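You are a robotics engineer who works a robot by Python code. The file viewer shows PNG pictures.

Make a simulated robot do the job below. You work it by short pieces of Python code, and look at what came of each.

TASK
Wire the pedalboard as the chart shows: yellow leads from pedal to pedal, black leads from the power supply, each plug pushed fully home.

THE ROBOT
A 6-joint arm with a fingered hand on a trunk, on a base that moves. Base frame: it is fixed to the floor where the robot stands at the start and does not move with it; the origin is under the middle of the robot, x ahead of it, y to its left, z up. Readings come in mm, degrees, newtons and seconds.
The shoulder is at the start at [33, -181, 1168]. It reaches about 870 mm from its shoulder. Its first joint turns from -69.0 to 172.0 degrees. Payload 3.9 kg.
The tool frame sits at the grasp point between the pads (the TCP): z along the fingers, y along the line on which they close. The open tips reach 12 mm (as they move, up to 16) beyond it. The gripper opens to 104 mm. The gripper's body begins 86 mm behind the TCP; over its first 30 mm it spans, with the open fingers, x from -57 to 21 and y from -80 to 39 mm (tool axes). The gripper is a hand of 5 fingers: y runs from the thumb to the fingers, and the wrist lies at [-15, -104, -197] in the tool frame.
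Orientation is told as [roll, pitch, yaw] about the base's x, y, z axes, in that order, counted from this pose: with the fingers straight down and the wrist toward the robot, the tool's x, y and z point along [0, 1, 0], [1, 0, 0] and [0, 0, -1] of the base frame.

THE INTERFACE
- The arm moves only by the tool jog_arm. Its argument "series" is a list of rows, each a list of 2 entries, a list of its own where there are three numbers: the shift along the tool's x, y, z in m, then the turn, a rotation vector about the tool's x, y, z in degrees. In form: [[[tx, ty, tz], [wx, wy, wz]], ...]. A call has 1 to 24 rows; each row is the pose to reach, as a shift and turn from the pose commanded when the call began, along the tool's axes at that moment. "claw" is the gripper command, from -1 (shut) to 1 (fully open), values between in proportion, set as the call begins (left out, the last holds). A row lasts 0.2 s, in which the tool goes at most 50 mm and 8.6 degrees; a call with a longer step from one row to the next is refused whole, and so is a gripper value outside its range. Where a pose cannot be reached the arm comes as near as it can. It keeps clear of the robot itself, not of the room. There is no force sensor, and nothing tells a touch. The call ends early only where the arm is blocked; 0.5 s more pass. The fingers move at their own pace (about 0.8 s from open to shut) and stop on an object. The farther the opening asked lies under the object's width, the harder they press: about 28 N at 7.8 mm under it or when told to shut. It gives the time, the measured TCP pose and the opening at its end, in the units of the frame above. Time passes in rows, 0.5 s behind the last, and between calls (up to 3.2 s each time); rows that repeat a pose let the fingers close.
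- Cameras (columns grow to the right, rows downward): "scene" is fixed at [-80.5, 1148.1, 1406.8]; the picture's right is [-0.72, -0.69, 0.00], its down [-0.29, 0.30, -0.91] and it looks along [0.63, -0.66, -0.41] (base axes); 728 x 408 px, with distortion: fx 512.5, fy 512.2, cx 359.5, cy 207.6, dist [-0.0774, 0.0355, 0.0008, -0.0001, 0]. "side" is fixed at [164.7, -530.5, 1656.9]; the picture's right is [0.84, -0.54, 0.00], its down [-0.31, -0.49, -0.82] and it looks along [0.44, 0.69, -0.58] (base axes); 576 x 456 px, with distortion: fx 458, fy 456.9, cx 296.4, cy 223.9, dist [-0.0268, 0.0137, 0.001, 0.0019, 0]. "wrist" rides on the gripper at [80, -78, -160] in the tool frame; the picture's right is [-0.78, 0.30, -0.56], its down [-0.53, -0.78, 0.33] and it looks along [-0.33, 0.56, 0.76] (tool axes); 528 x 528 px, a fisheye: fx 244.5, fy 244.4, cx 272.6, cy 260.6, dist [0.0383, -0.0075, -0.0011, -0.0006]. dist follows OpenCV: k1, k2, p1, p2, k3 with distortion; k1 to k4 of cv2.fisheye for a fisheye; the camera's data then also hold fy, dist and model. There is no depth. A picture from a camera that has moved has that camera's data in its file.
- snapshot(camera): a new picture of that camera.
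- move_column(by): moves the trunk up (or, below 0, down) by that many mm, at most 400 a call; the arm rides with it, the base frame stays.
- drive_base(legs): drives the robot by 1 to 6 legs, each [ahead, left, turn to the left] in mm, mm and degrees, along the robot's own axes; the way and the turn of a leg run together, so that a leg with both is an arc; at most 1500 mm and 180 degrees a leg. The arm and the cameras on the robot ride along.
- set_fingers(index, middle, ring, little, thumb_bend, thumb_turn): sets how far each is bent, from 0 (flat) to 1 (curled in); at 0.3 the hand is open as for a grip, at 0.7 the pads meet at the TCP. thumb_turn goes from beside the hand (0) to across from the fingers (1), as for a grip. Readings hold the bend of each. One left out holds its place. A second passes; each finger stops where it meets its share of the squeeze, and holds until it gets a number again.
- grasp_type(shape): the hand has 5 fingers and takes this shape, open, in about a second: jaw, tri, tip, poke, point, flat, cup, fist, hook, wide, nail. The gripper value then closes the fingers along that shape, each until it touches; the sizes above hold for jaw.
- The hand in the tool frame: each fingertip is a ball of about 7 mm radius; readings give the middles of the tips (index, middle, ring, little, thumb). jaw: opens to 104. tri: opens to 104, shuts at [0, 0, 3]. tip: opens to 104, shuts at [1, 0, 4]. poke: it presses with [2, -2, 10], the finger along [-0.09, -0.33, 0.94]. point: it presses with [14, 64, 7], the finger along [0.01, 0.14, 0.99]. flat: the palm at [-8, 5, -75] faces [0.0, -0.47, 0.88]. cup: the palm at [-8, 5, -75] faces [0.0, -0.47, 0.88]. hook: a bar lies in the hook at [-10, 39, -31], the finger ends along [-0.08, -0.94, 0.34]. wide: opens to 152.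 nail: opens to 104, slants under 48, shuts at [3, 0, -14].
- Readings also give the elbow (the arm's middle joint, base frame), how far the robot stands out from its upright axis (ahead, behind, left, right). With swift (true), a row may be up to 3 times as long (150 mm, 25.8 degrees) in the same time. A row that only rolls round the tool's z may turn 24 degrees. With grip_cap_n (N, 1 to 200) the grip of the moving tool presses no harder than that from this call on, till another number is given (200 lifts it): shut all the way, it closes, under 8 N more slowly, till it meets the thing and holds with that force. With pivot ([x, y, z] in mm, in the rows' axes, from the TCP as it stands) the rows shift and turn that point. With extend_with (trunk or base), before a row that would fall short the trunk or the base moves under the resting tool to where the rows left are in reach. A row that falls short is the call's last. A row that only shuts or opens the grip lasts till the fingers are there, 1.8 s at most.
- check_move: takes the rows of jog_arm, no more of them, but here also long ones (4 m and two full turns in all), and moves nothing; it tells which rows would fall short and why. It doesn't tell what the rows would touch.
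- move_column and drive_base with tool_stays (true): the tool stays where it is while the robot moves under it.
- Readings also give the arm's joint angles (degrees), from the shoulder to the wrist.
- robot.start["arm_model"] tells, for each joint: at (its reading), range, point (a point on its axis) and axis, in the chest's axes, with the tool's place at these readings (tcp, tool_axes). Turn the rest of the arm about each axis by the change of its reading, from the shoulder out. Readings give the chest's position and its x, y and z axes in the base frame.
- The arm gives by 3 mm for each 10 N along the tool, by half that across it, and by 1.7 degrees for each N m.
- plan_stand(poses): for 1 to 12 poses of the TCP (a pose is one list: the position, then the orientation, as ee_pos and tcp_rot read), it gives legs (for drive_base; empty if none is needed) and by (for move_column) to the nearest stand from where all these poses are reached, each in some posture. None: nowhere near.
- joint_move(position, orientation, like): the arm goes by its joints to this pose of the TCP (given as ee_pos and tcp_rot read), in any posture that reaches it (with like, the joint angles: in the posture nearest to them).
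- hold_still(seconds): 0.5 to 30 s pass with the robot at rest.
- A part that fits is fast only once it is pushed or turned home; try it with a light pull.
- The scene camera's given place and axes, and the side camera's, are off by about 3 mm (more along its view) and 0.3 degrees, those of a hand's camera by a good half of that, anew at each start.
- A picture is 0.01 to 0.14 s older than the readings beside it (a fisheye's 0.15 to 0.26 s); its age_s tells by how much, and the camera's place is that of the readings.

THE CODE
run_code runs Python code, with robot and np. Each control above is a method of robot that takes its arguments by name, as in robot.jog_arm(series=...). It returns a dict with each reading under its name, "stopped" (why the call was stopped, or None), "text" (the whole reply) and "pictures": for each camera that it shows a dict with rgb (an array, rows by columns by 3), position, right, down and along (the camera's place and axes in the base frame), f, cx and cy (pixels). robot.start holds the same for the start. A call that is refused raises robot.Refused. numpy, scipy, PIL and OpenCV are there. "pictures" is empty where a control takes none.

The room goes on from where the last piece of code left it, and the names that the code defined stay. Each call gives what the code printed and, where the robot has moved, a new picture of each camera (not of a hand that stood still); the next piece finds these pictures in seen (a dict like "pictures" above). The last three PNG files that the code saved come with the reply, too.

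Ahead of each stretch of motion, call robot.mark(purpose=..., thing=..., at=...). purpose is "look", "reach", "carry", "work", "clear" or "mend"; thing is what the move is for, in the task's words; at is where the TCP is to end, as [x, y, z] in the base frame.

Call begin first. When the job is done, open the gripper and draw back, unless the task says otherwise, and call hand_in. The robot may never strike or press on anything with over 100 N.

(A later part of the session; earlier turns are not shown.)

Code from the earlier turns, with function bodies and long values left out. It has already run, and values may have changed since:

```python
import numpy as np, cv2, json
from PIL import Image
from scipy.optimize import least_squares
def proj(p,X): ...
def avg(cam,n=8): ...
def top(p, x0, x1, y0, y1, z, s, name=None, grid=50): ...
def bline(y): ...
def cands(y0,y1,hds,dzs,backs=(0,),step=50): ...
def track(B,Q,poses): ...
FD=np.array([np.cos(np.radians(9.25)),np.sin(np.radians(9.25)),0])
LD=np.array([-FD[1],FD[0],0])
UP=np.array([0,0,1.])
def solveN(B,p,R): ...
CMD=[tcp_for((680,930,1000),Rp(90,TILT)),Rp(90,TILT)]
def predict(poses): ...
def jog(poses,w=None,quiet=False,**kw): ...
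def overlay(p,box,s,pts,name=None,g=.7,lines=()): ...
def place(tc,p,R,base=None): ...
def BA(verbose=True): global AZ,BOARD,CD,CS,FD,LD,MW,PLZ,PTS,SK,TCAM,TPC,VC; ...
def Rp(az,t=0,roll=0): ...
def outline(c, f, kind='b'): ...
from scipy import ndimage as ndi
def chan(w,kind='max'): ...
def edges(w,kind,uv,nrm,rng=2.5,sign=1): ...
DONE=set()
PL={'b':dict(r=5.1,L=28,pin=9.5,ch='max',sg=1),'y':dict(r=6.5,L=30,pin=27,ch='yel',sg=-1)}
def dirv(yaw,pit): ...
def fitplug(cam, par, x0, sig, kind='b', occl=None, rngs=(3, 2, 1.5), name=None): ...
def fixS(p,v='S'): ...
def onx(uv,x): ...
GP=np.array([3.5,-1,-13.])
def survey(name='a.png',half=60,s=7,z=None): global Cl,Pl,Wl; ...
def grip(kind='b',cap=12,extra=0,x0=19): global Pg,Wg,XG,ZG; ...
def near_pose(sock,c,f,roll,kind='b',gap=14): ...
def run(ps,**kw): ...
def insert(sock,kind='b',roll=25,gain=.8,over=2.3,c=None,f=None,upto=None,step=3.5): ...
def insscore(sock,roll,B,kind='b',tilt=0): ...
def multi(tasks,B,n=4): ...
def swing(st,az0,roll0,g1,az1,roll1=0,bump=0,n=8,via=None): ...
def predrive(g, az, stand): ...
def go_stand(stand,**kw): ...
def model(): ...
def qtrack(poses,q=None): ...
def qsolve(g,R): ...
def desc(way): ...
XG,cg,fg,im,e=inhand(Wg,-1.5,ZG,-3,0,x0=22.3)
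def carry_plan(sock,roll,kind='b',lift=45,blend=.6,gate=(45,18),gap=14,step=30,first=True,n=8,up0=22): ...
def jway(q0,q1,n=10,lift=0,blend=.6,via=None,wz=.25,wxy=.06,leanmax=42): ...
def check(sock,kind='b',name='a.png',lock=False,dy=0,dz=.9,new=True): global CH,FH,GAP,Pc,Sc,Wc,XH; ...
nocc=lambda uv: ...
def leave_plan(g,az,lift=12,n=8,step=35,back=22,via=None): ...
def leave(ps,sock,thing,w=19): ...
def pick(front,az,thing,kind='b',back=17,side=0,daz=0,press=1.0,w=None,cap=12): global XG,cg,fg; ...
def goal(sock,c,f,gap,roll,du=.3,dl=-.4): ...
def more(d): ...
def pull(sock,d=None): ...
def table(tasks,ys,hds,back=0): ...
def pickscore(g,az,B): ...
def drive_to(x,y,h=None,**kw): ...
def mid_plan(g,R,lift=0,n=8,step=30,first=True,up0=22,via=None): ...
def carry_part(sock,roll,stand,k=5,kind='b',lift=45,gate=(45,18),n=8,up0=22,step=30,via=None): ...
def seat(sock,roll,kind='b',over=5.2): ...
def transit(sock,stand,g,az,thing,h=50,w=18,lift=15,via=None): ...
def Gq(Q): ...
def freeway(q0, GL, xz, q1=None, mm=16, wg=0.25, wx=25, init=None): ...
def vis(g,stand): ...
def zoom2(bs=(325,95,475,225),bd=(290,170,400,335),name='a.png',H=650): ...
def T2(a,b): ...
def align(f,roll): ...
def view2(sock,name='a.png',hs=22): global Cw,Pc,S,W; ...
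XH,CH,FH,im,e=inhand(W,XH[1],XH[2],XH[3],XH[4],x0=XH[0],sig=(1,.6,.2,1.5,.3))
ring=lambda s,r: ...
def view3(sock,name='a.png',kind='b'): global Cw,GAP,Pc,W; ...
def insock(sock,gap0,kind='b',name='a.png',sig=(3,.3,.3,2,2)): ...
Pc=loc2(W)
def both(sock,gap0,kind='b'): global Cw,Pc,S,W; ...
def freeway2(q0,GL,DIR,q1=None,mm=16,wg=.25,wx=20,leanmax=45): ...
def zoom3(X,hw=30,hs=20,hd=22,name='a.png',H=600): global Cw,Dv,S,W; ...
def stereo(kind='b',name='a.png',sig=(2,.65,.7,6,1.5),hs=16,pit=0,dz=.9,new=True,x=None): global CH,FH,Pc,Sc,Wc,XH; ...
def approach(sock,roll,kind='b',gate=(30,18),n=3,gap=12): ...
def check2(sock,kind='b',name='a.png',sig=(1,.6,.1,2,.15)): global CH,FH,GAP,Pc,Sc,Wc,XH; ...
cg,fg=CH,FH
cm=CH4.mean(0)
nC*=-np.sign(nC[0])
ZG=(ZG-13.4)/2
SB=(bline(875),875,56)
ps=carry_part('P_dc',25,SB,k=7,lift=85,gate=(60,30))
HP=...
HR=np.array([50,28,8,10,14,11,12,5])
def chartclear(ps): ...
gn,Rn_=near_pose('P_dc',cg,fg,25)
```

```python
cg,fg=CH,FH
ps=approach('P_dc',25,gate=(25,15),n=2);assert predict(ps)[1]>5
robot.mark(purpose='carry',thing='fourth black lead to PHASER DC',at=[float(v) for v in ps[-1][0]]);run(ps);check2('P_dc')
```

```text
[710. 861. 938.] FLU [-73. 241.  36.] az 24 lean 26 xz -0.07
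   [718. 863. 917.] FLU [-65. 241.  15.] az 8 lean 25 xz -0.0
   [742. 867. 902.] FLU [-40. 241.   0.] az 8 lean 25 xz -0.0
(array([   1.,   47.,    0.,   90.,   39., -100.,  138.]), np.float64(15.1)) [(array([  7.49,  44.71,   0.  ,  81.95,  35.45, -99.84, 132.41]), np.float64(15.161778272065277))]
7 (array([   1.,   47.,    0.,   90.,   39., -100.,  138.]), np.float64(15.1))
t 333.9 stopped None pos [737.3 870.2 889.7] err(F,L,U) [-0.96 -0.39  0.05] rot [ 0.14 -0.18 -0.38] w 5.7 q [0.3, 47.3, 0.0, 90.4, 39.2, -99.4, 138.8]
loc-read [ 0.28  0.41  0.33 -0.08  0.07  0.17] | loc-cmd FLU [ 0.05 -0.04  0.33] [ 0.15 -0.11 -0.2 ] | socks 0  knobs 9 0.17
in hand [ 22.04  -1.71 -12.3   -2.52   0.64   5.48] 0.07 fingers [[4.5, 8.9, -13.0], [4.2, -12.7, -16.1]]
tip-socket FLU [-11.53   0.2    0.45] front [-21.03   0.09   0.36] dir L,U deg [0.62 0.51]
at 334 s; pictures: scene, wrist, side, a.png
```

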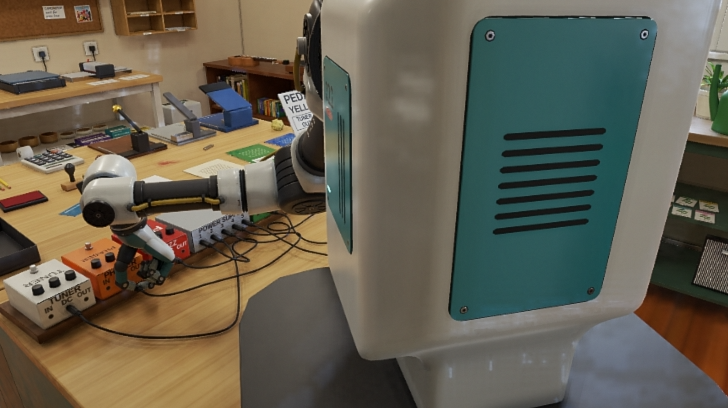

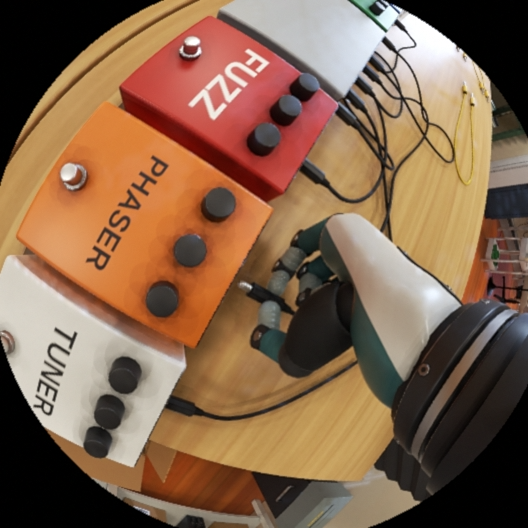

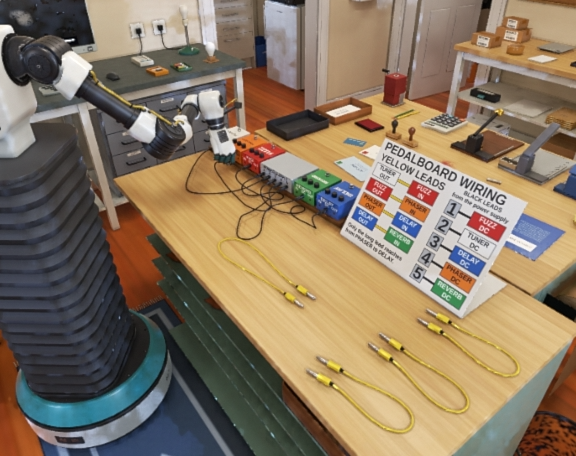

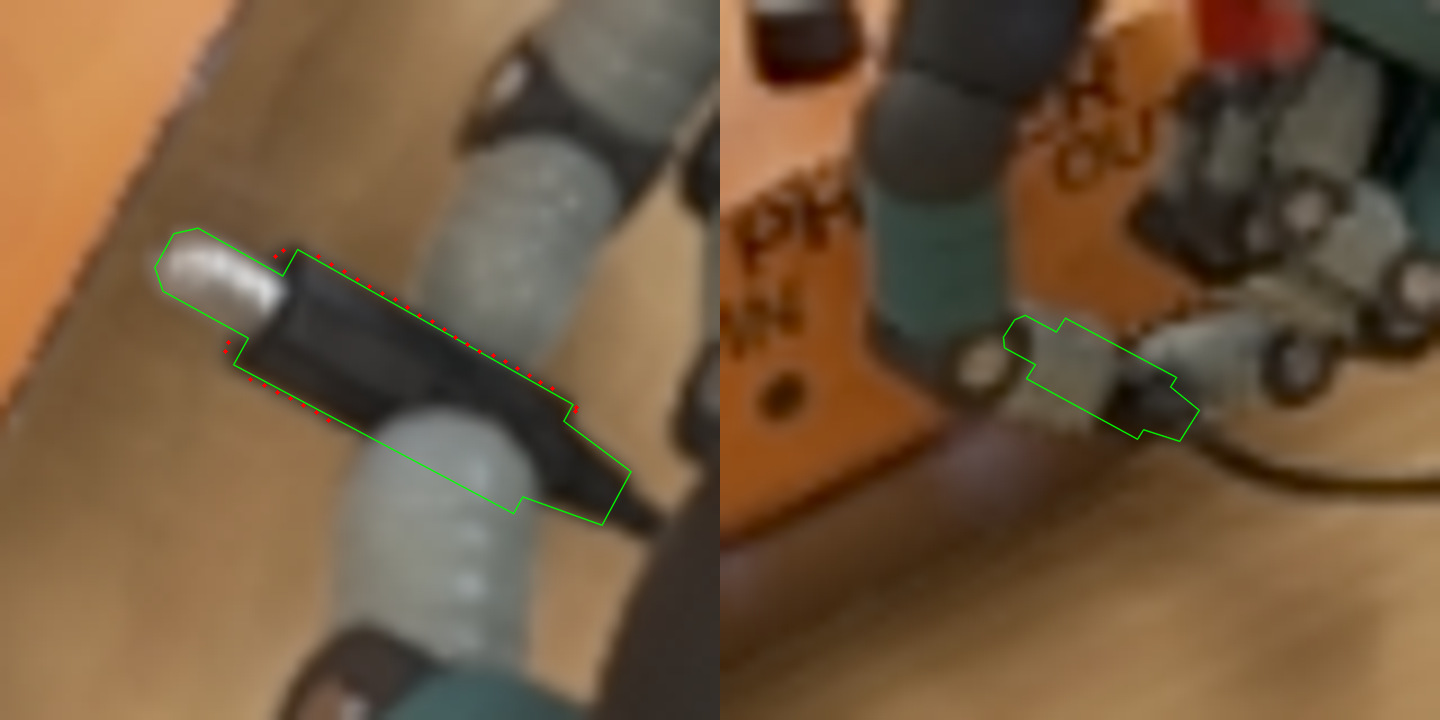

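```python
goal.__defaults__=(.5,0)
insert('P_dc',roll=25,gain=.9,over=7);check('P_dc',lock=True)
```

```text
8 (array([   9.,   44.,    0.,   81.,   35., -100.,  132.]), np.float64(14.5))
t 336.1 stopped None pos [762.6 875.  889.4] err(F,L,U) [-3.19  0.17 -0.54] rot [ 0.05 -0.01 -0.23] w 5.6 q [7.7, 44.6, 0.0, 81.4, 35.4, -100.2, 132.7]
loc-read [-1.93 -0.34  0.59 -0.09  0.06  0.01] | loc-cmd FLU [-4.93 -0.89  0.68] [-0.    0.02 -0.19] | socks 0  knobs 9 0.15
in hand [ 19.49  -1.25 -12.3   -2.74   0.64   5.21] 0.13 fingers [[4.5, 8.9, -13.0], [1.6, -12.5, -14.8]]
tip-socket FLU [ 8.98 -1.13  0.63] front [-0.52 -1.17  0.63] dir L,U deg [ 0.28 -0.01]
at 336 s; pictures: scene, wrist, side, a.png
```

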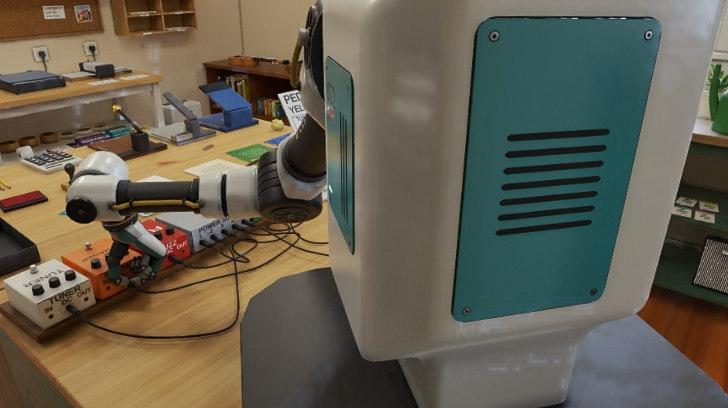

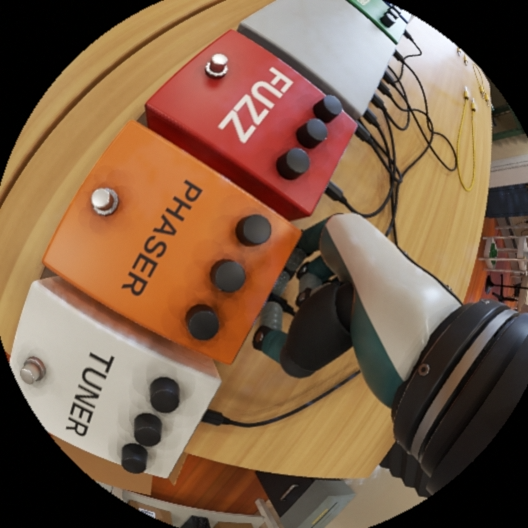

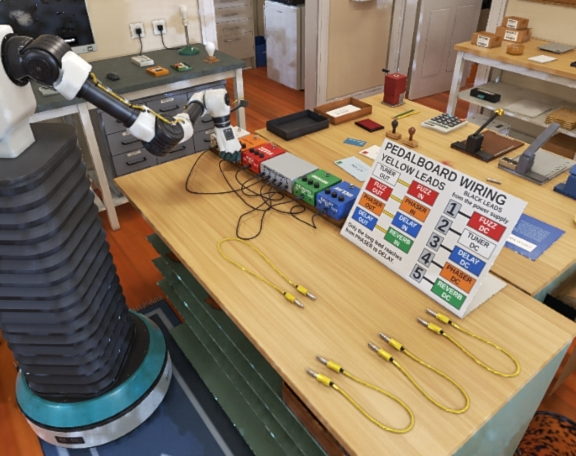

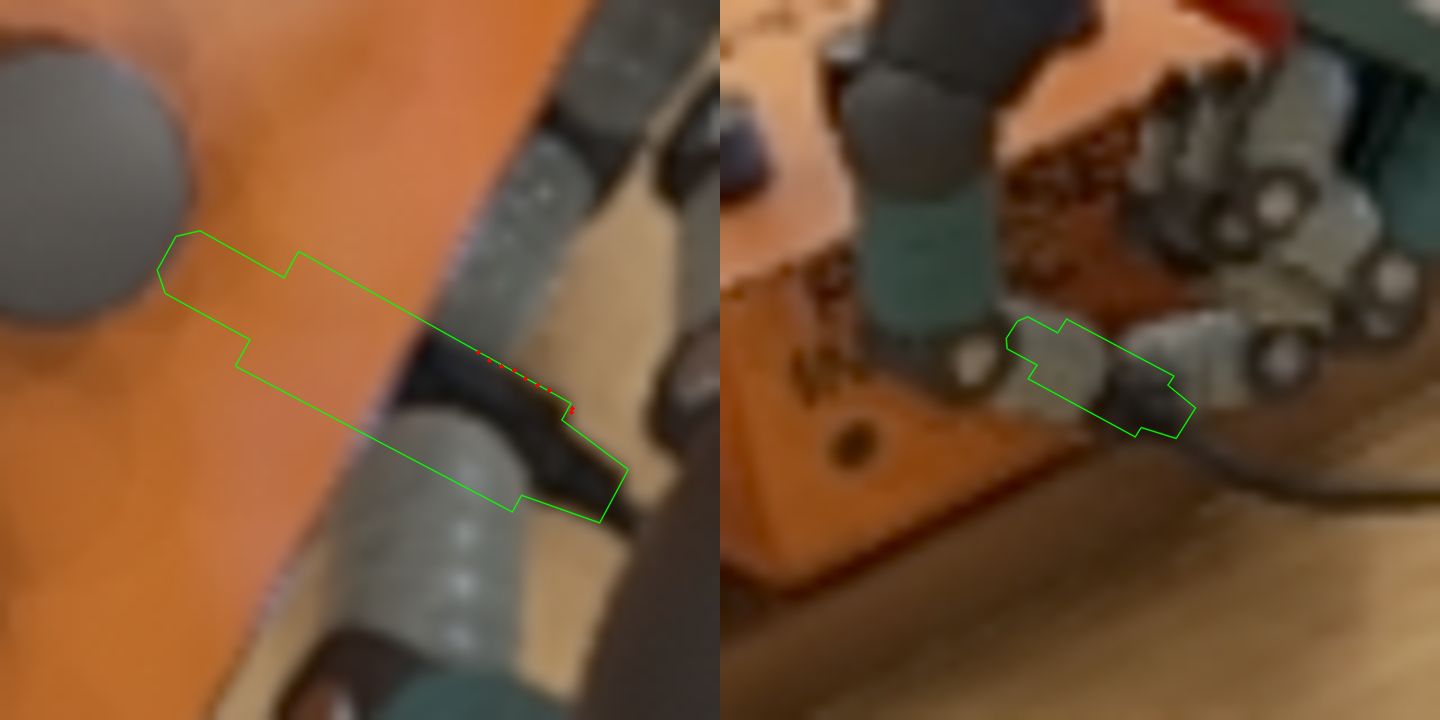

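```python
p0=CMD[0].copy();jog([(p0+(FD*1.8+LD*.7)*s,CMD[1]) for s in (1,1)]);XH[0]=19.6;check('P_dc',lock=True,name='b.png')
if abs(GAP)<.8: pull('P_dc',-(Pc[0]-CMD[0])@FD+2.8);XH[0]=20.5;check('P_dc',lock=True)
```

```text
t 336.8 stopped None pos [763.2 874.6 889.9] err(F,L,U) [-4.46 -1.02 -0.04] rot [ 0.05 -0.01 -0.23] w 5.6 q [8.0, 44.5, 0.0, 81.1, 35.3, -100.2, 132.5]
loc-read [-0.61  0.35 -0.27 -0.11  0.07  0.04] | loc-cmd FLU [-4.69 -1.21  0.35] [ 0.04  0.01 -0.19] | socks 0  knobs 9 0.14
in hand [ 17.98  -1.29 -12.3   -2.55   0.64   5.2 ] 0.09 fingers [[4.5, 8.9, -13.0], [1.6, -12.5, -14.8]]
tip-socket FLU [ 9.52 -0.8   0.28] front [ 0.02 -0.82  0.3 ] dir L,U deg [ 0.1  -0.07]
t 338.1 stopped None pos [760.  874.7 892.2] err(F,L,U) [-0.11 -0.41  2.26] rot [ 0.17 -0.18 -0.21] w 5.8 q [6.4, 45.2, 0.0, 83.5, 36.2, -100.4, 134.1]
loc-read [ 0.39 -0.09 -1.17 -0.15  0.09  0.07] | loc-cmd FLU [ 0.61 -0.51  1.14] [ 0.04 -0.12 -0.1 ] | socks 0  knobs 9 0.16
in hand [ 19.44  -1.66 -12.3   -2.23   0.64   5.1 ] 0.08 fingers [[5.2, 9.1, -13.9], [5.4, -12.4, -16.1]]
tip-socket FLU [8.78 0.17 1.24] front [-0.72  0.18  1.25] dir L,U deg [-0.09 -0.08]
at 338 s; pictures: scene, wrist, side, b.png, a.png
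```

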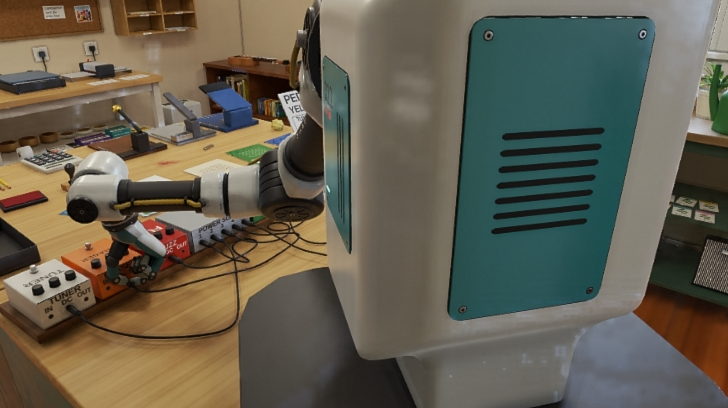

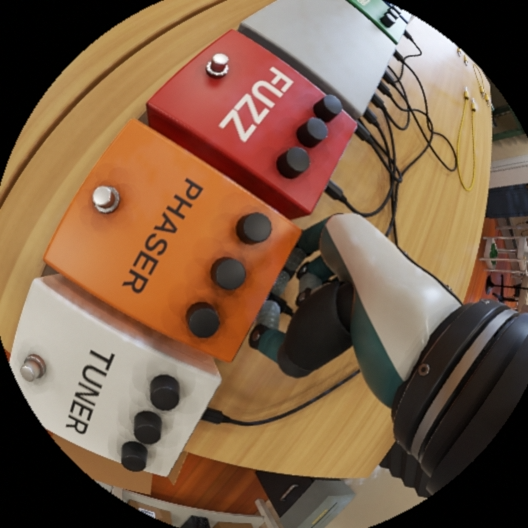

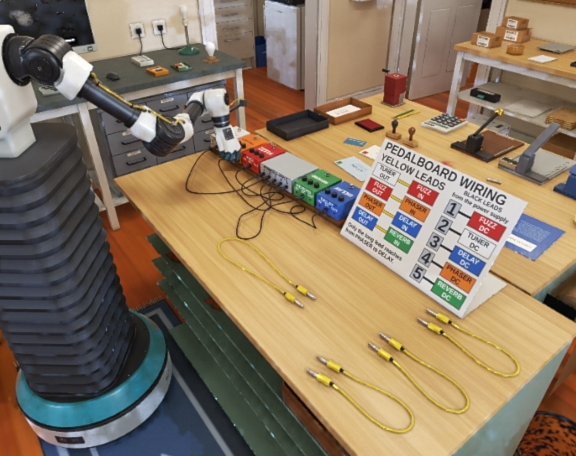

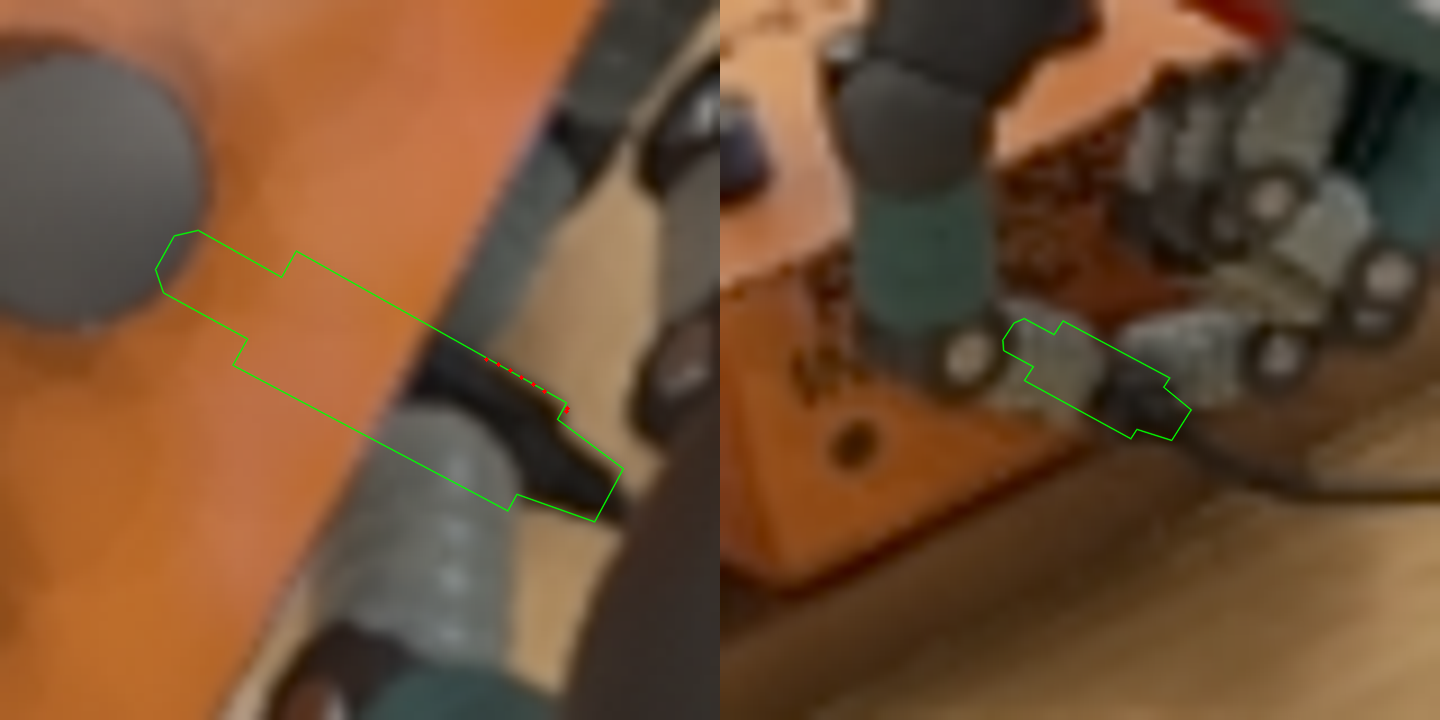

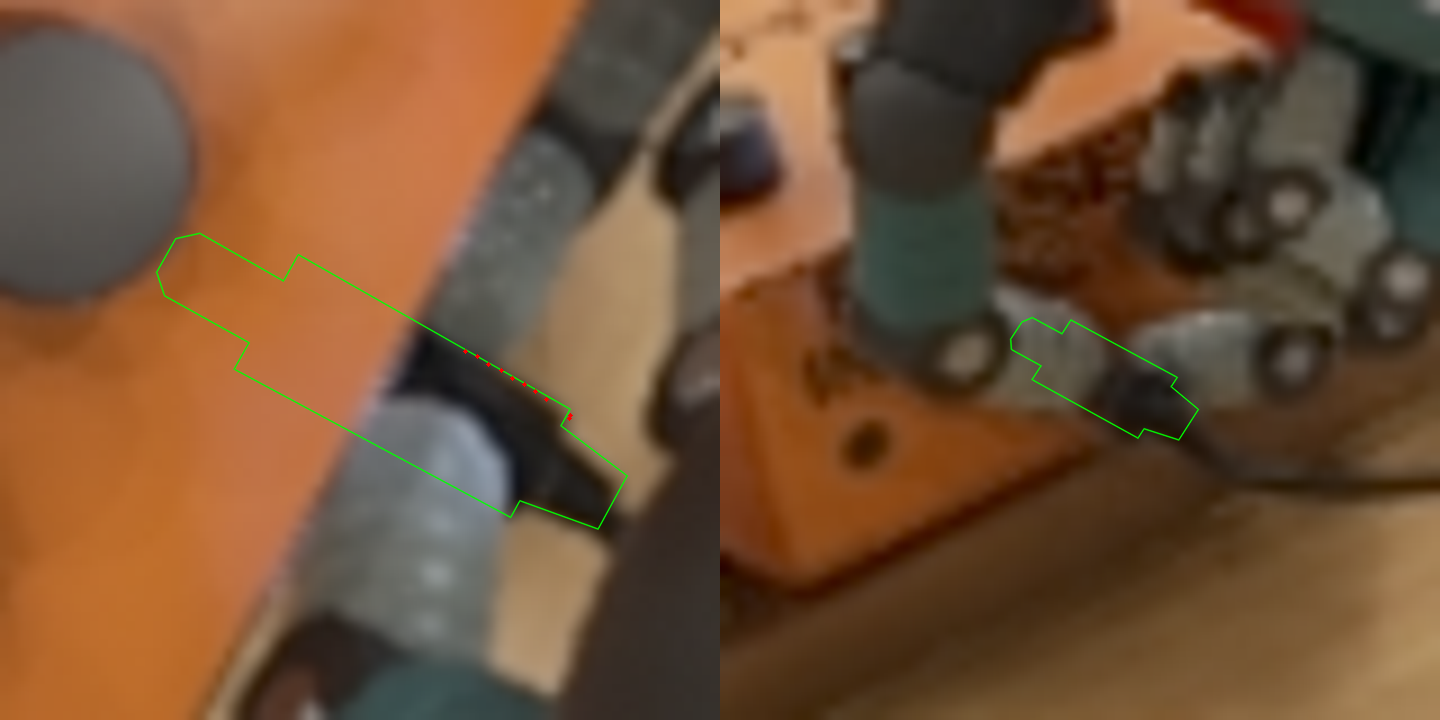

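```python
DONE.add('P_dc')
GPN=GP.copy();GPT=np.array([1,0,4.])
def pick2(g,az,tilt,B,gp=GPT):
    g=np.array(g,float);R=Rp(az,tilt);Q,s0=solveN(B,g-R@gp,R);Q1,s1=track(B,Q,[(g+UP*h-R@gp,R) for h in (25,50)]);return Q,np.minimum(s0,s1)
def ins2(sock,roll,tilt,B,gp=GPT):
    R=Rp(AZ,tilt,roll);X=SK[sock];Q,s0=solveN(B,X-10*FD-R@gp,R);Q1,s1=track(B,Q,[(X-55*FD-R@gp,R),(X-85*FD+UP*20-R@gp,R)]);return Q,np.minimum(s0,s1)
def table2(tasks,ys,hds,back=0,gp=GPT):
    B=np.array([[bline(y)-back,y,h,170] for y in ys for h in hds],float)
    S=[np.maximum((ins2(*t,B,gp) if isinstance(t[0],str) else pick2(*t,B,gp))[1],-1).reshape(len(ys),-1) for t in tasks]
    print(tasks);print('     '+' | '.join(''.join('%3d'%h for h in hds) for t in tasks))
    for i,y in enumerate(ys): print('%4d '%y+' | '.join(''.join('%3d'%v if v>0 else '  .' for v in s[i]) for s in S))
hds=[25,32,39,46,53,60,67]
table2([((584,166,868),280,t) for t in (0,15,25,35)],range(0,451,50),hds)
table2([('D_in',-8,t) for t in (0,15,25,35)],range(300,701,50),hds)
```

```text
[((584, 166, 868), 280, 0), ((584, 166, 868), 280, 15), ((584, 166, 868), 280, 25), ((584, 166, 868), 280, 35)]
      25 32 39 46 53 60 67 |  25 32 39 46 53 60 67 |  25 32 39 46 53 60 67 |  25 32 39 46 53 60 67
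   0   .  .  .  .  .  .  . |   .  .  .  .  .  .  . |   .  .  .  .  .  .  . |   .  .  .  .  .  .  .
  50   .  .  .  .  .  .  6 |   .  .  .  .  .  .  . |   .  .  .  .  .  .  . |   .  .  .  .  .  .  .
 100   .  .  .  .  .  0 18 |   .  .  .  .  .  .  . |   .  .  .  .  .  .  . |   .  .  .  .  .  .  .
 150   .  .  .  .  . 11  . |   .  .  .  .  .  .  5 |   .  .  .  .  .  .  . |   .  .  .  .  .  .  .
 200   .  .  .  .  4  .  . |   .  .  .  .  .  .  . |   .  .  .  .  .  .  0 |   .  .  .  .  .  .  .
 250   .  .  .  . 11  .  . |   .  .  .  .  .  8  . |   .  .  .  .  .  .  . |   .  .  .  .  .  .  .
 300   .  .  .  7  .  .  . |   .  .  .  .  4  .  . |   .  .  .  .  .  6  . |   .  .  .  .  .  .  .
 350   .  .  .  .  .  .  . |   .  .  .  .  .  .  . |   .  .  .  .  .  .  . |   .  .  .  .  .  1  .
 400   .  .  7  .  .  .  . |   .  .  .  .  .  .  . |   .  .  .  .  .  .  . |   .  .  .  .  .  .  .
 450   .  .  .  .  .  .  . |   .  .  .  .  .  .  . |   .  .  .  .  .  .  . |   .  .  .  .  .  .  .
[('D_in', -8, 0), ('D_in', -8, 15), ('D_in', -8, 25), ('D_in', -8, 35)]
      25 32 39 46 53 60 67 |  25 32 39 46 53 60 67 |  25 32 39 46 53 60 67 |  25 32 39 46 53 60 67
 300   .  .  .  .  .  .  . |   .  .  .  .  6  1  . |   .  .  . 17 12  7  1 |   .  . 12 18 18 13  7
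 350   .  .  .  .  .  .  . |   .  .  6 10  5  0  . |   .  5 17 16 11  5  0 |   . 10 16 23 17 12  6
 400   .  .  .  2  .  .  . |   .  7 14  9  4  .  . |   8 15 21 15 10  4  0 |   8 14 21 23 17 11  6
 450   .  .  .  1  .  .  . |   . 19 14  8  3  .  0 |  14 20 20 15  9  5  3 |  13 20 27 22 16 11  6
 500   .  .  6  1  .  .  5 |  19 19 13  8  4  2  . |  19 26 20 15 10  7  . |  19 26 28 22 17 13  .
 550   .  7  6  2  .  4  . |  24 19 14  9  6 10  . |  25 26 21 16 12  4  . |  25 32 28 23 18  0  .
 600   . 12  7  4  4  .  . |  25 20 15 11 12  .  . |  31 27 22 18 15  .  . |  31 35 30 25  8  .  .
 650   . 14 10  7 13  .  . |  26 21 17 16  2  .  . |  33 28 24 22  .  .  . |  37 36 32 16  .  .  .
 700   . 13 13 13  .  .  . |  28 24 21 19  .  .  . |  35 31 28 15  .  .  . |  37 39 25  5  .  .  .
at 338 s; pictures: none, as the robot has not moved
```

```python
hds=[39,46,53,60,67,74,81]
for bk in (50,100): table2([((584,166,868),280,t) for t in (0,10,20,30)],range(0,401,50),hds,back=bk)
hds=[25,32,39,46,53,60,67]
table2([('P_out',10,t) for t in (0,10,20,30)],range(650,1001,50),hds)
table2([('P_in',-8,t) for t in (0,10,20,30)],range(750,1101,50),hds)
```

```text
[((584, 166, 868), 280, 0), ((584, 166, 868), 280, 10), ((584, 166, 868), 280, 20), ((584, 166, 868), 280, 30)]
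      39 46 53 60 67 74 81 |  39 46 53 60 67 74 81 |  39 46 53 60 67 74 81 |  39 46 53 60 67 74 81
   0   .  .  .  .  . 11 12 |   .  .  .  .  .  . 13 |   .  .  .  .  .  .  . |   .  .  .  .  .  .  .
  50   .  .  .  .  5 16  . |   .  .  .  .  .  7  6 |   .  .  .  .  .  .  8 |   .  .  .  .  .  .  .
 100   .  .  .  . 15  .  . |   .  .  .  .  0 13  . |   .  .  .  .  .  2  . |   .  .  .  .  .  .  3
 150   .  .  .  7  .  .  . |   .  .  .  . 11  .  . |   .  .  .  .  . 10  . |   .  .  .  .  .  .  0
 200   .  .  0 12  .  .  . |   .  .  .  3  .  .  . |   .  .  .  .  6  .  . |   .  .  .  .  .  9  .
 250   .  .  9  .  .  .  . |   .  .  .  6  .  .  . |   .  .  .  .  .  .  . |   .  .  .  .  1  .  .
 300   .  0  .  .  .  .  . |   .  .  6  .  .  .  . |   .  .  .  0  .  .  . |   .  .  .  .  .  .  .
 350   .  8  .  .  .  .  . |   .  .  .  .  .  .  . |   .  .  2  .  .  .  . |   .  .  .  3  .  .  .
 400   .  .  .  .  .  .  . |   .  6  .  .  .  .  . |   .  .  .  .  .  .  . |   .  .  .  .  .  .  .
[((584, 166, 868), 280, 0), ((584, 166, 868), 280, 10), ((584, 166, 868), 280, 20), ((584, 166, 868), 280, 30)]
      39 46 53 60 67 74 81 |  39 46 53 60 67 74 81 |  39 46 53 60 67 74 81 |  39 46 53 60 67 74 81
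   0   .  .  .  .  .  8 16 |   .  .  .  .  .  .  9 |   .  .  .  .  .  .  . |   .  .  .  .  .  .  .
  50   .  .  .  .  2 17  . |   .  .  .  .  .  3 12 |   .  .  .  .  .  .  4 |   .  .  .  .  .  .  .
 100   .  .  .  . 10  0  . |   .  .  .  .  . 13  . |   .  .  .  .  .  . 10 |   .  .  .  .  .  .  0
 150   .  .  .  2 13  .  . |   .  .  .  .  6  .  . |   .  .  .  .  .  9  . |   .  .  .  .  .  . 10
 200   .  .  . 11  .  .  . |   .  .  .  .  8  .  . |   .  .  .  .  1  .  . |   .  .  .  .  .  4  .
 250   .  .  2  5  .  .  . |   .  .  .  7  .  .  . |   .  .  .  .  6  .  . |   .  .  .  .  .  .  .
 300   .  .  9  .  .  .  . |   .  .  .  .  .  .  . |   .  .  .  3  .  .  . |   .  .  .  .  7  .  .
 350   .  .  5  .  .  .  . |   .  .  6  .  .  .  . |   .  .  .  .  .  .  . |   .  .  .  .  .  .  .
 400   .  4  .  .  .  .  . |   .  .  .  .  .  .  . |   .  .  3  .  .  .  . |   .  .  .  0  .  .  .
[('P_out', 10, 0), ('P_out', 10, 10), ('P_out', 10, 20), ('P_out', 10, 30)]
      25 32 39 46 53 60 67 |  25 32 39 46 53 60 67 |  25 32 39 46 53 60 67 |  25 32 39 46 53 60 67
 650   .  .  .  .  .  .  . |   .  .  .  8  3  .  . |   .  .  9 14  9  4  0 |   .  1  7 13 16 11  6
 700   .  .  .  1  .  .  . |   .  . 10  6  1  .  . |   0  6 13 12  7  2  . |   .  4 11 18 14  9  5
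 750   .  .  3  .  .  .  . |   5 13  8  4  .  .  . |   4 11 15 10  5  2  1 |   2  9 15 18 13  8  5
 800   .  6  1  .  .  .  7 |  11 12  7  2  .  .  . |   9 16 14  9  5  3  . |   7 14 21 17 12  9  .
 850   9  5  0  .  .  4  . |  15 10  6  2  0  8  . |  14 18 13  8  6  7  . |  13 20 21 16 13  6  .
 900   9  4  0  .  1  .  . |  14  9  5  3  7  .  . |  21 17 12 10 11  .  . |  19 25 21 17 14  .  .
 950   8  4  1  1 12  .  . |  14  9  7  8  6  .  . |  21 17 14 14  .  .  . |  27 25 22 20  .  .  .
1000   9  5  4 10  .  .  . |  14 11 10 17  .  .  . |  21 18 17 14  .  .  . |  30 26 25  7  .  .  .
[('P_in', -8, 0), ('P_in', -8, 10), ('P_in', -8, 20), ('P_in', -8, 30)]
      25 32 39 46 53 60 67 |  25 32 39 46 53 60 67 |  25 32 39 46 53 60 67 |  25 32 39 46 53 60 67
 750   .  .  .  .  .  .  . |   .  .  .  .  1  .  . |   .  .  . 11  7  2  . |   .  .  7 13 13  8  2
 800   .  .  .  .  .  .  . |   .  .  8  4  .  .  . |   .  6 13 11  6  0  . |   0  5 11 17 12  7  1
 850   .  .  0  .  .  .  . |   . 12  8  3  .  .  . |   4 10 15 10  4  .  . |   3  9 15 17 12  6  0
 900   .  .  2  .  .  .  . |  10 13  8  3  .  .  . |   9 15 15  9  4  .  . |   8 14 21 17 11  5  0
 950   .  7  2  .  .  .  . |  15 13  7  2  .  .  1 |  14 20 14  9  3  .  1 |  13 20 22 16 10  6  2
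1000  12  7  2  .  .  .  . |  18 13  7  2  .  0  . |  20 20 14  9  4  4  . |  19 26 22 16 11  8  .
1050  12  7  2  .  .  .  . |  18 13  8  3  3  .  . |  25 20 14 10  8  .  . |  26 28 22 17 14  .  .
1100  13  8  4  1  8  .  . |  19 14  9  7  9  .  . |  26 21 16 13  2  .  . |  33 29 24 20  .  .  .
at 338 s; pictures: none, as the robot has not moved
```

```python
Cg=place(TCAM,*Pg,Wg);Dv=fixS(avg('side',8),'D')
a=top(Cl,780,870,-125,-25,868.3,8,grid=10);b=top(Dv,565,655,115,215,868.3,8,grid=10);Image.fromarray(np.hstack([a,b])).save('a.png')
a=overlay(Cl,(0,175,110,285),7,[],g=.8); b=overlay(Cg,(80,50,200,160),7,[],g=.8); Image.fromarray(np.hstack([a,b])).save('b.png')
```

```text
at 338 s; pictures: a.png, b.png
```

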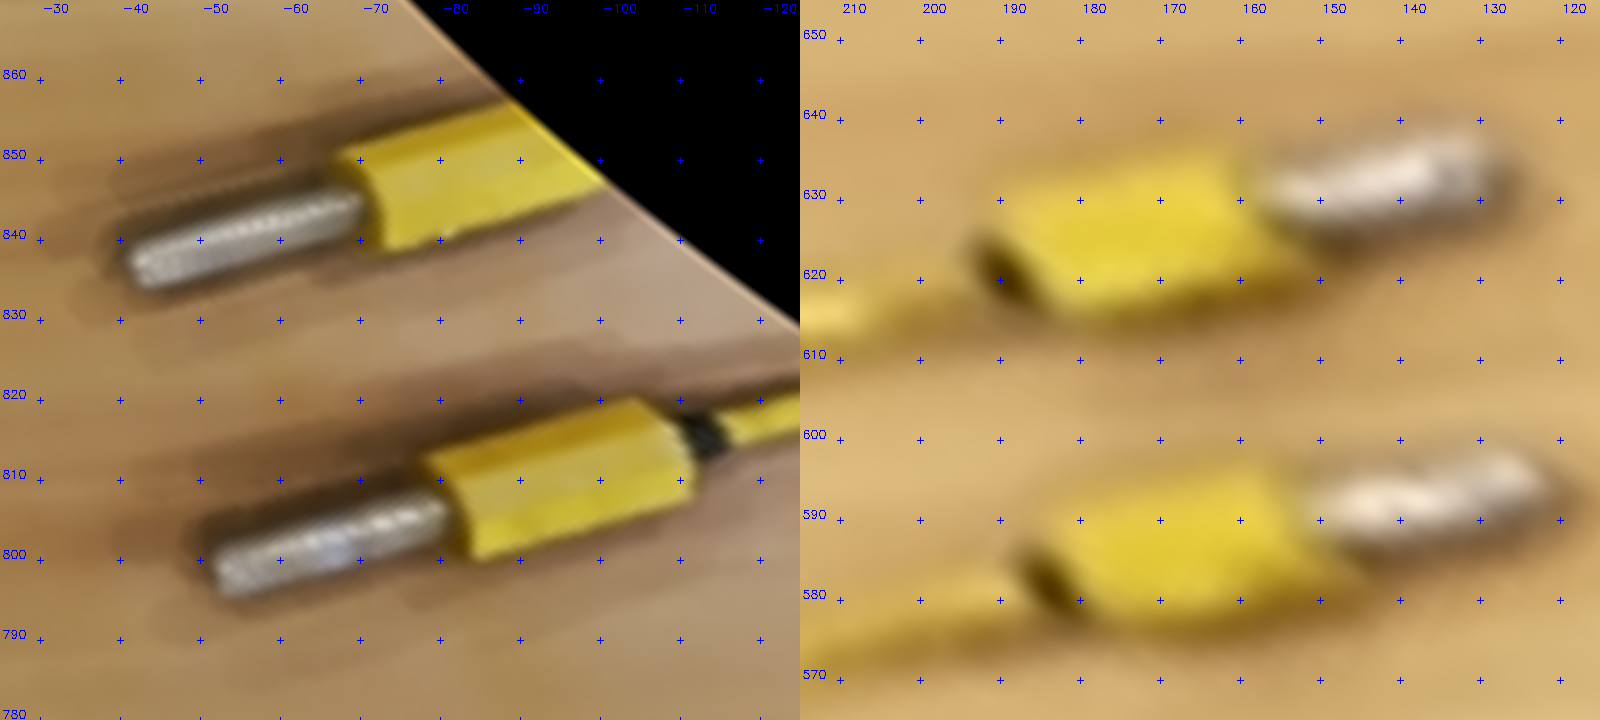

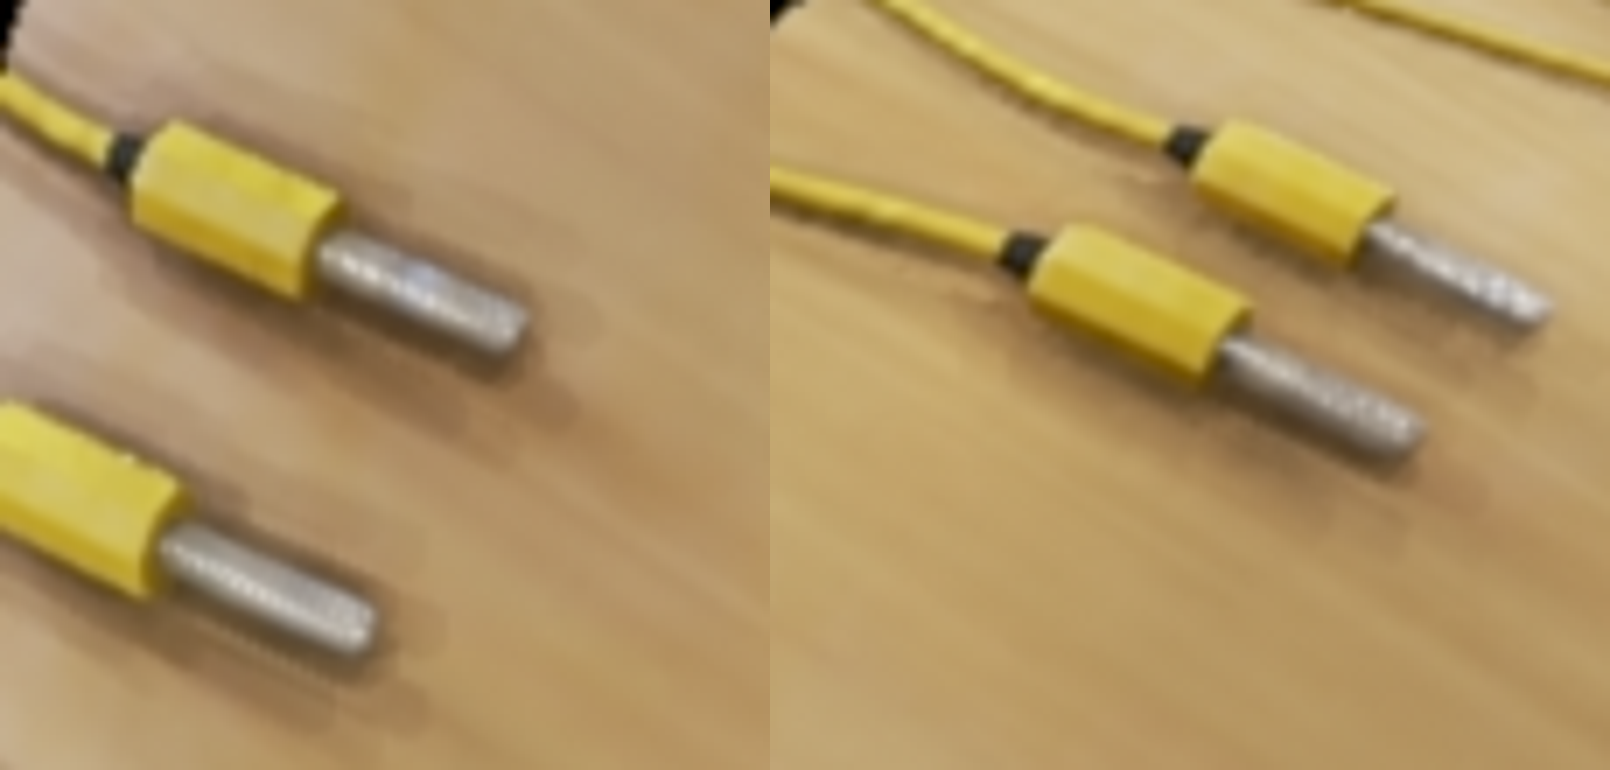

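```python
_chan=chan
def chan(w,kind='max'):
    if kind!='sat': return _chan(w,kind)
    if '_sat' not in w:
        g=w['f32'].astype(float);w['_sat']=ndi.spline_filter(200*((g[...,0]+g[...,1])/2-g[...,2])/(g.mean(2)+25),3)
    return w['_sat']
PL['y'].update(r=6.7,L=28.3,pin=29.,rp=3.9)
def yedges(cam,c,f,r,rp,L,pin):
    v=c-cam['position'];n=np.cross(f,v);n/=np.linalg.norm(n);b=np.cross(n,f);b*=np.sign(b@v);X=[];N=[];K=[]
    def add(P,nn,k): X.append(P);N.append(np.tile(nn,(len(P),1)));K.extend([k]*len(P))
    for s in (1,-1):
        add(c+(-L*np.linspace(.1,.9,14))[:,None]*f+s*r*n,s*n,0);add(c+(pin*np.linspace(.25,.85,12))[:,None]*f+s*rp*n,s*n,1)
    lat=np.array([-.85,-.75,.75,.85]);sg=1 if v@f<0 else -1;add(c+r*(lat[:,None]*n+sg*np.sqrt(1-lat**2)[:,None]*b),f,2)
    lat=np.array([-.3,0,.3]);sg=-1;add(c+rp*(lat[:,None]*n+sg*np.sqrt(1-lat**2)[:,None]*b) if v@f<0 else c+r*(lat[:,None]*.6*n-np.sqrt(1-(.6*lat)**2)[:,None]*b),f,2)
    lat=np.array([-.75,-.55,-.2,0,.2,.55,.75]);sg=-1 if (v-L*f)@f<0 else 1
    if sg>0: lat=np.array([-.85,-.78,-.7,.7,.78,.85,.9])
    add(c-L*f+r*(lat[:,None]*n+sg*np.sqrt(1-lat**2)[:,None]*b),-f,3)
    lat=np.array([-.4,0,.4]);sg=1 if (v+pin*f)@f<0 else -1;add(c+pin*f+(rp-1)*(lat[:,None]*n+sg*np.sqrt(1-lat**2)[:,None]*b),f,4)
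    return np.vstack(X),np.vstack(N),np.array(K)
def fitY(cams,par,x0,sig,rngs=(3,2,1.5),name=None,free=False,wk=(1,.7,1,1,.5)):
    Y=PL['y'];x=np.r_[x0,Y['r'],Y['rp'],Y['L'],Y['pin']];xp=x.copy();sg=np.r_[sig,.3,.3,(3,3) if free else (.05,.05)]
    for rng in rngs:
        obs=[]
        for cam,occl,wc in cams:
            X,N,K=yedges(cam,*par(x),*x[-4:]);uv=proj(cam,X);n2=proj(cam,X+.3*N)-uv;t=proj(cam,X+.3*par(x)[1])-uv;t/=np.linalg.norm(t,axis=1,keepdims=True);side=K<2
            n2[side]-=t[side]*(n2[side]*t[side]).sum(1,keepdims=True);n2/=np.linalg.norm(n2,axis=1,keepdims=True);rg=rng if cam['model']=='fisheye' else min(rng,1.5)
            d1,s1=edges(cam,'yel',uv,n2,rg,-1);d2,s2=edges(cam,'sat',uv,n2,rg,1);pn=(K==1)|(K==4);d=np.where(pn,d2,d1);s=np.where(pn,s2,s1);k=s>6
            if occl is not None: k&=~occl(uv)
            obs.append((cam,uv+d[:,None]*n2,n2,k,np.clip(s/20,.3,1)*np.array(wk)[K]*wc))
        def f(x): return np.concatenate([(((proj(cam,yedges(cam,*par(x),*x[-4:])[0])-U)*n2).sum(1)*wt)[k]/.25 for cam,U,n2,k,wt in obs]+[(x-xp)/sg])
        x=least_squares(f,x,loss='soft_l1',f_scale=1).x
    c,f_=par(x);ims=[];es=[]
    for cam,U,n2,k,wt in obs:
        es.append(np.median(np.abs(((proj(cam,yedges(cam,c,f_,*x[-4:])[0])-U)*n2).sum(1)[k])) if k.any() else 9)
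        u=proj(cam,c-3*f_)[0].round().astype(int);h=60 if cam['model']=='fisheye' else 24;box=(u[0]-h,u[1]-h,u[0]+h,u[1]+h);sc=720//(2*h)
        im=overlay(cam,box,sc,[],lines=[outline(c,f_,'y')(cam)])
        for q in U[k]: cv2.circle(im,tuple(np.round((q-box[:2]+.5)*sc-.5).astype(int).tolist()),2,(255,0,0),-1)
        ims.append(im)
    im=np.hstack(ims)
    if name: Image.fromarray(im).save(name)
    return x,c,f_,im,es[0]
_fitplug=fitplug
def fitplug(cam,par,x0,sig,kind='b',occl=None,rngs=(3,2,1.5),name=None):
    return _fitplug(cam,par,x0,sig,kind,occl,rngs,name) if kind=='b' else fitY([(cam,occl,1)],par,x0,sig,rngs,name)
def outline(c,f,kind='b'):
    Y=PL['y'];prof=[(9.5,1.5),(8,2.8),(0,2.8),(0,5.2),(-28,5.2),(-28,3.6),(-36,2.6)] if kind=='b' else [(Y['pin'],Y['rp']-1),(Y['pin']-1,Y['rp']),(0,Y['rp']),(0,Y['r']),(-Y['L'],Y['r']),(-Y['L'],3.7),(-Y['L']-6.5,3)]
    def L(cam):
        v=c-cam['position'];n=np.cross(f,v);n/=np.linalg.norm(n)
        return np.array([c+f*a+n*r for a,r in prof]+[c+f*a-n*r for a,r in prof[::-1]]+[c+f*prof[0][0]+n*prof[0][1]])
    return L
ims=[]
for cam,fr,az in [(Cl,(804.5,-80),103),(Cg,(698,-68),101),(Cg,(659.5,-76),101),(Cl,(698,-68),101)]:
    par=lambda x:(np.array([x[0],x[1],868.3]),dirv(x[2],0))
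    x,c,f,im,e=fitY([(cam,None,1)],par,[*fr,az],(3,3,8),rngs=(4,3,2,1.5),free=True);print(x,e);ims.append(im[180:540,120:600])
Image.fromarray(np.vstack([np.hstack(ims[:2]),np.hstack(ims[2:])])).save('a.png')
```

```text
[807.04 -83.15 106.05   6.54   3.35  24.11  31.75] 0.07418604223213113
[699.52 -71.03  99.22   5.83   3.45  26.46  30.6 ] 0.2419527892097538
[660.91 -78.89 103.56   6.12   2.86  26.6   30.5 ] 0.13588535875258476
[700.9  -68.25 101.55   6.24   3.51  26.52  29.96] 0.1473062183381806
at 338 s; pictures: a.png
```

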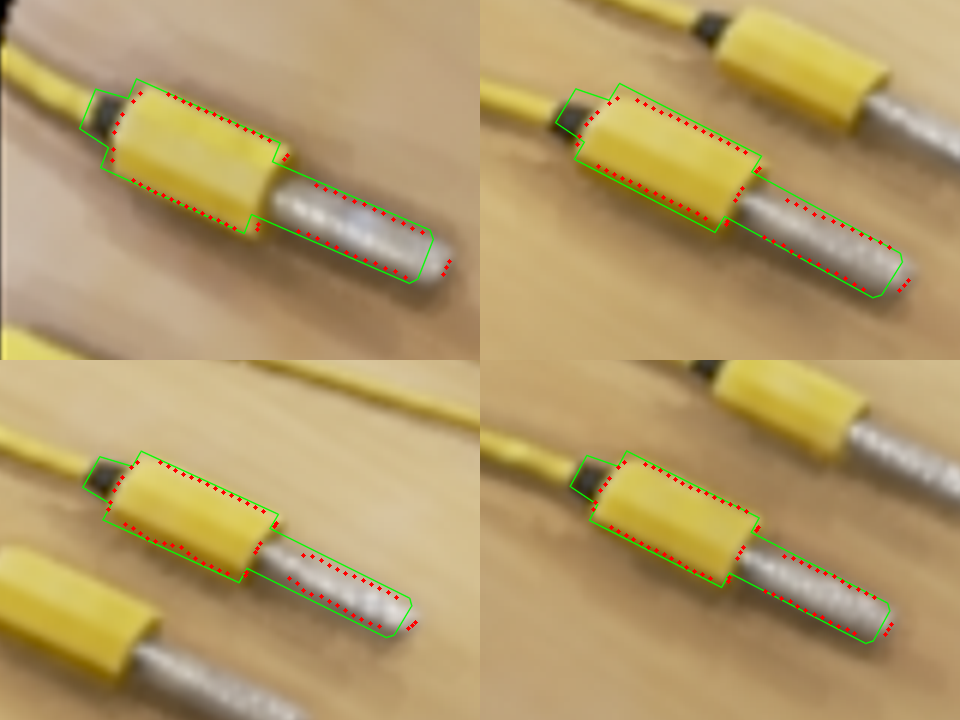

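```python
PL['y'].update(r=6.3,L=26.8,pin=30.,rp=3.3);YZ=868.2
YP={}
ims=[]
for n,fr,az in [('La',(586.5,150),280),('Lb',(624,158),280),('1a',(806,-82),102),('1b',(844,-71),102),('2a',(660,-77),102),('2b',(699,-69),101),('3a',(512,-58),112),('3b',(549,-43),112)]:
    par=lambda x:(np.array([x[0],x[1],YZ]),dirv(x[2],0))
    x,c,f,im,e=fitY([(Dv,None,1)],par,[*fr,az],(3,3,8),rngs=(1.5,1.5,1.5,1.5));print(n,x[:3],round(e,2));YP[n]=x[:3];ims.append(im[::2,::2])
Image.fromarray(np.vstack([np.hstack(ims[:4]),np.hstack(ims[4:])])).save('a.png')
def multi2(tasks,B,n=4,gp=GPT):
    S_=[];QQ=[]
    for t in tasks:
        Q,s=(ins2(*t,B,gp) if isinstance(t[0],str) else pick2(*t,B,gp));S_.append(s);QQ.append(Q)
    S_=np.array(S_);m=S_.min(0)
    for i in np.argsort(-m)[:n]: print(B[i].round(0),S_[:,i].round(0),[q[i].round(0).astype(int).tolist() for q in QQ])
def pinchpt(n,back=17): x=YP[n];return np.array([x[0],x[1],YZ])-back*dirv(x[2],0)
for t in (10,15): multi2([(pinchpt('La'),YP['La'][2]-5,t)],cands(100,350,(52,56,60,64,68,72),(170,),(0,40,80),25),5)
```

```text
La [589.4  151.29 281.11] 0.11
Lb [628.71 157.49 281.78] 0.07
1a [805.62 -81.94 106.45] 0.08
1b [844.18 -71.25 106.71] 0.1
2a [661.37 -77.09 102.84] 0.08
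2b [700.09 -68.67 102.55] 0.06
3a [513.46 -59.44 113.04] 0.09
3b [550.13 -44.19 113.21] 0.07
[135. 100.  72. 170.] [17.] [[-16, 55, 0, 102, 87, -98, -102]]
[175. 100.  72. 170.] [16.] [[-20, 54, 0, 109, 85, -96, -96]]
[168. 175.  64. 170.] [14.] [[-21, 54, 0, 111, 83, -99, -102]]
[173. 125.  68. 170.] [14.] [[-17, 51, 0, 109, 82, -101, -98]]
[ 93. 125.  72. 170.] [13.] [[-17, 60, 0, 95, 91, -96, -109]]
[133. 125.  72. 170.] [14.] [[-18, 56, 0, 101, 86, -101, -100]]
[173. 125.  72. 170.] [14.] [[-21, 55, 0, 109, 85, -98, -94]]
[166. 200.  64. 170.] [13.] [[-23, 55, 0, 110, 82, -102, -100]]
[ 90. 150.  72. 170.] [12.] [[-19, 61, 0, 94, 89, -99, -108]]
[128. 175.  68. 170.] [12.] [[-21, 58, 0, 103, 86, -99, -104]]
at 338 s; pictures: a.png
```

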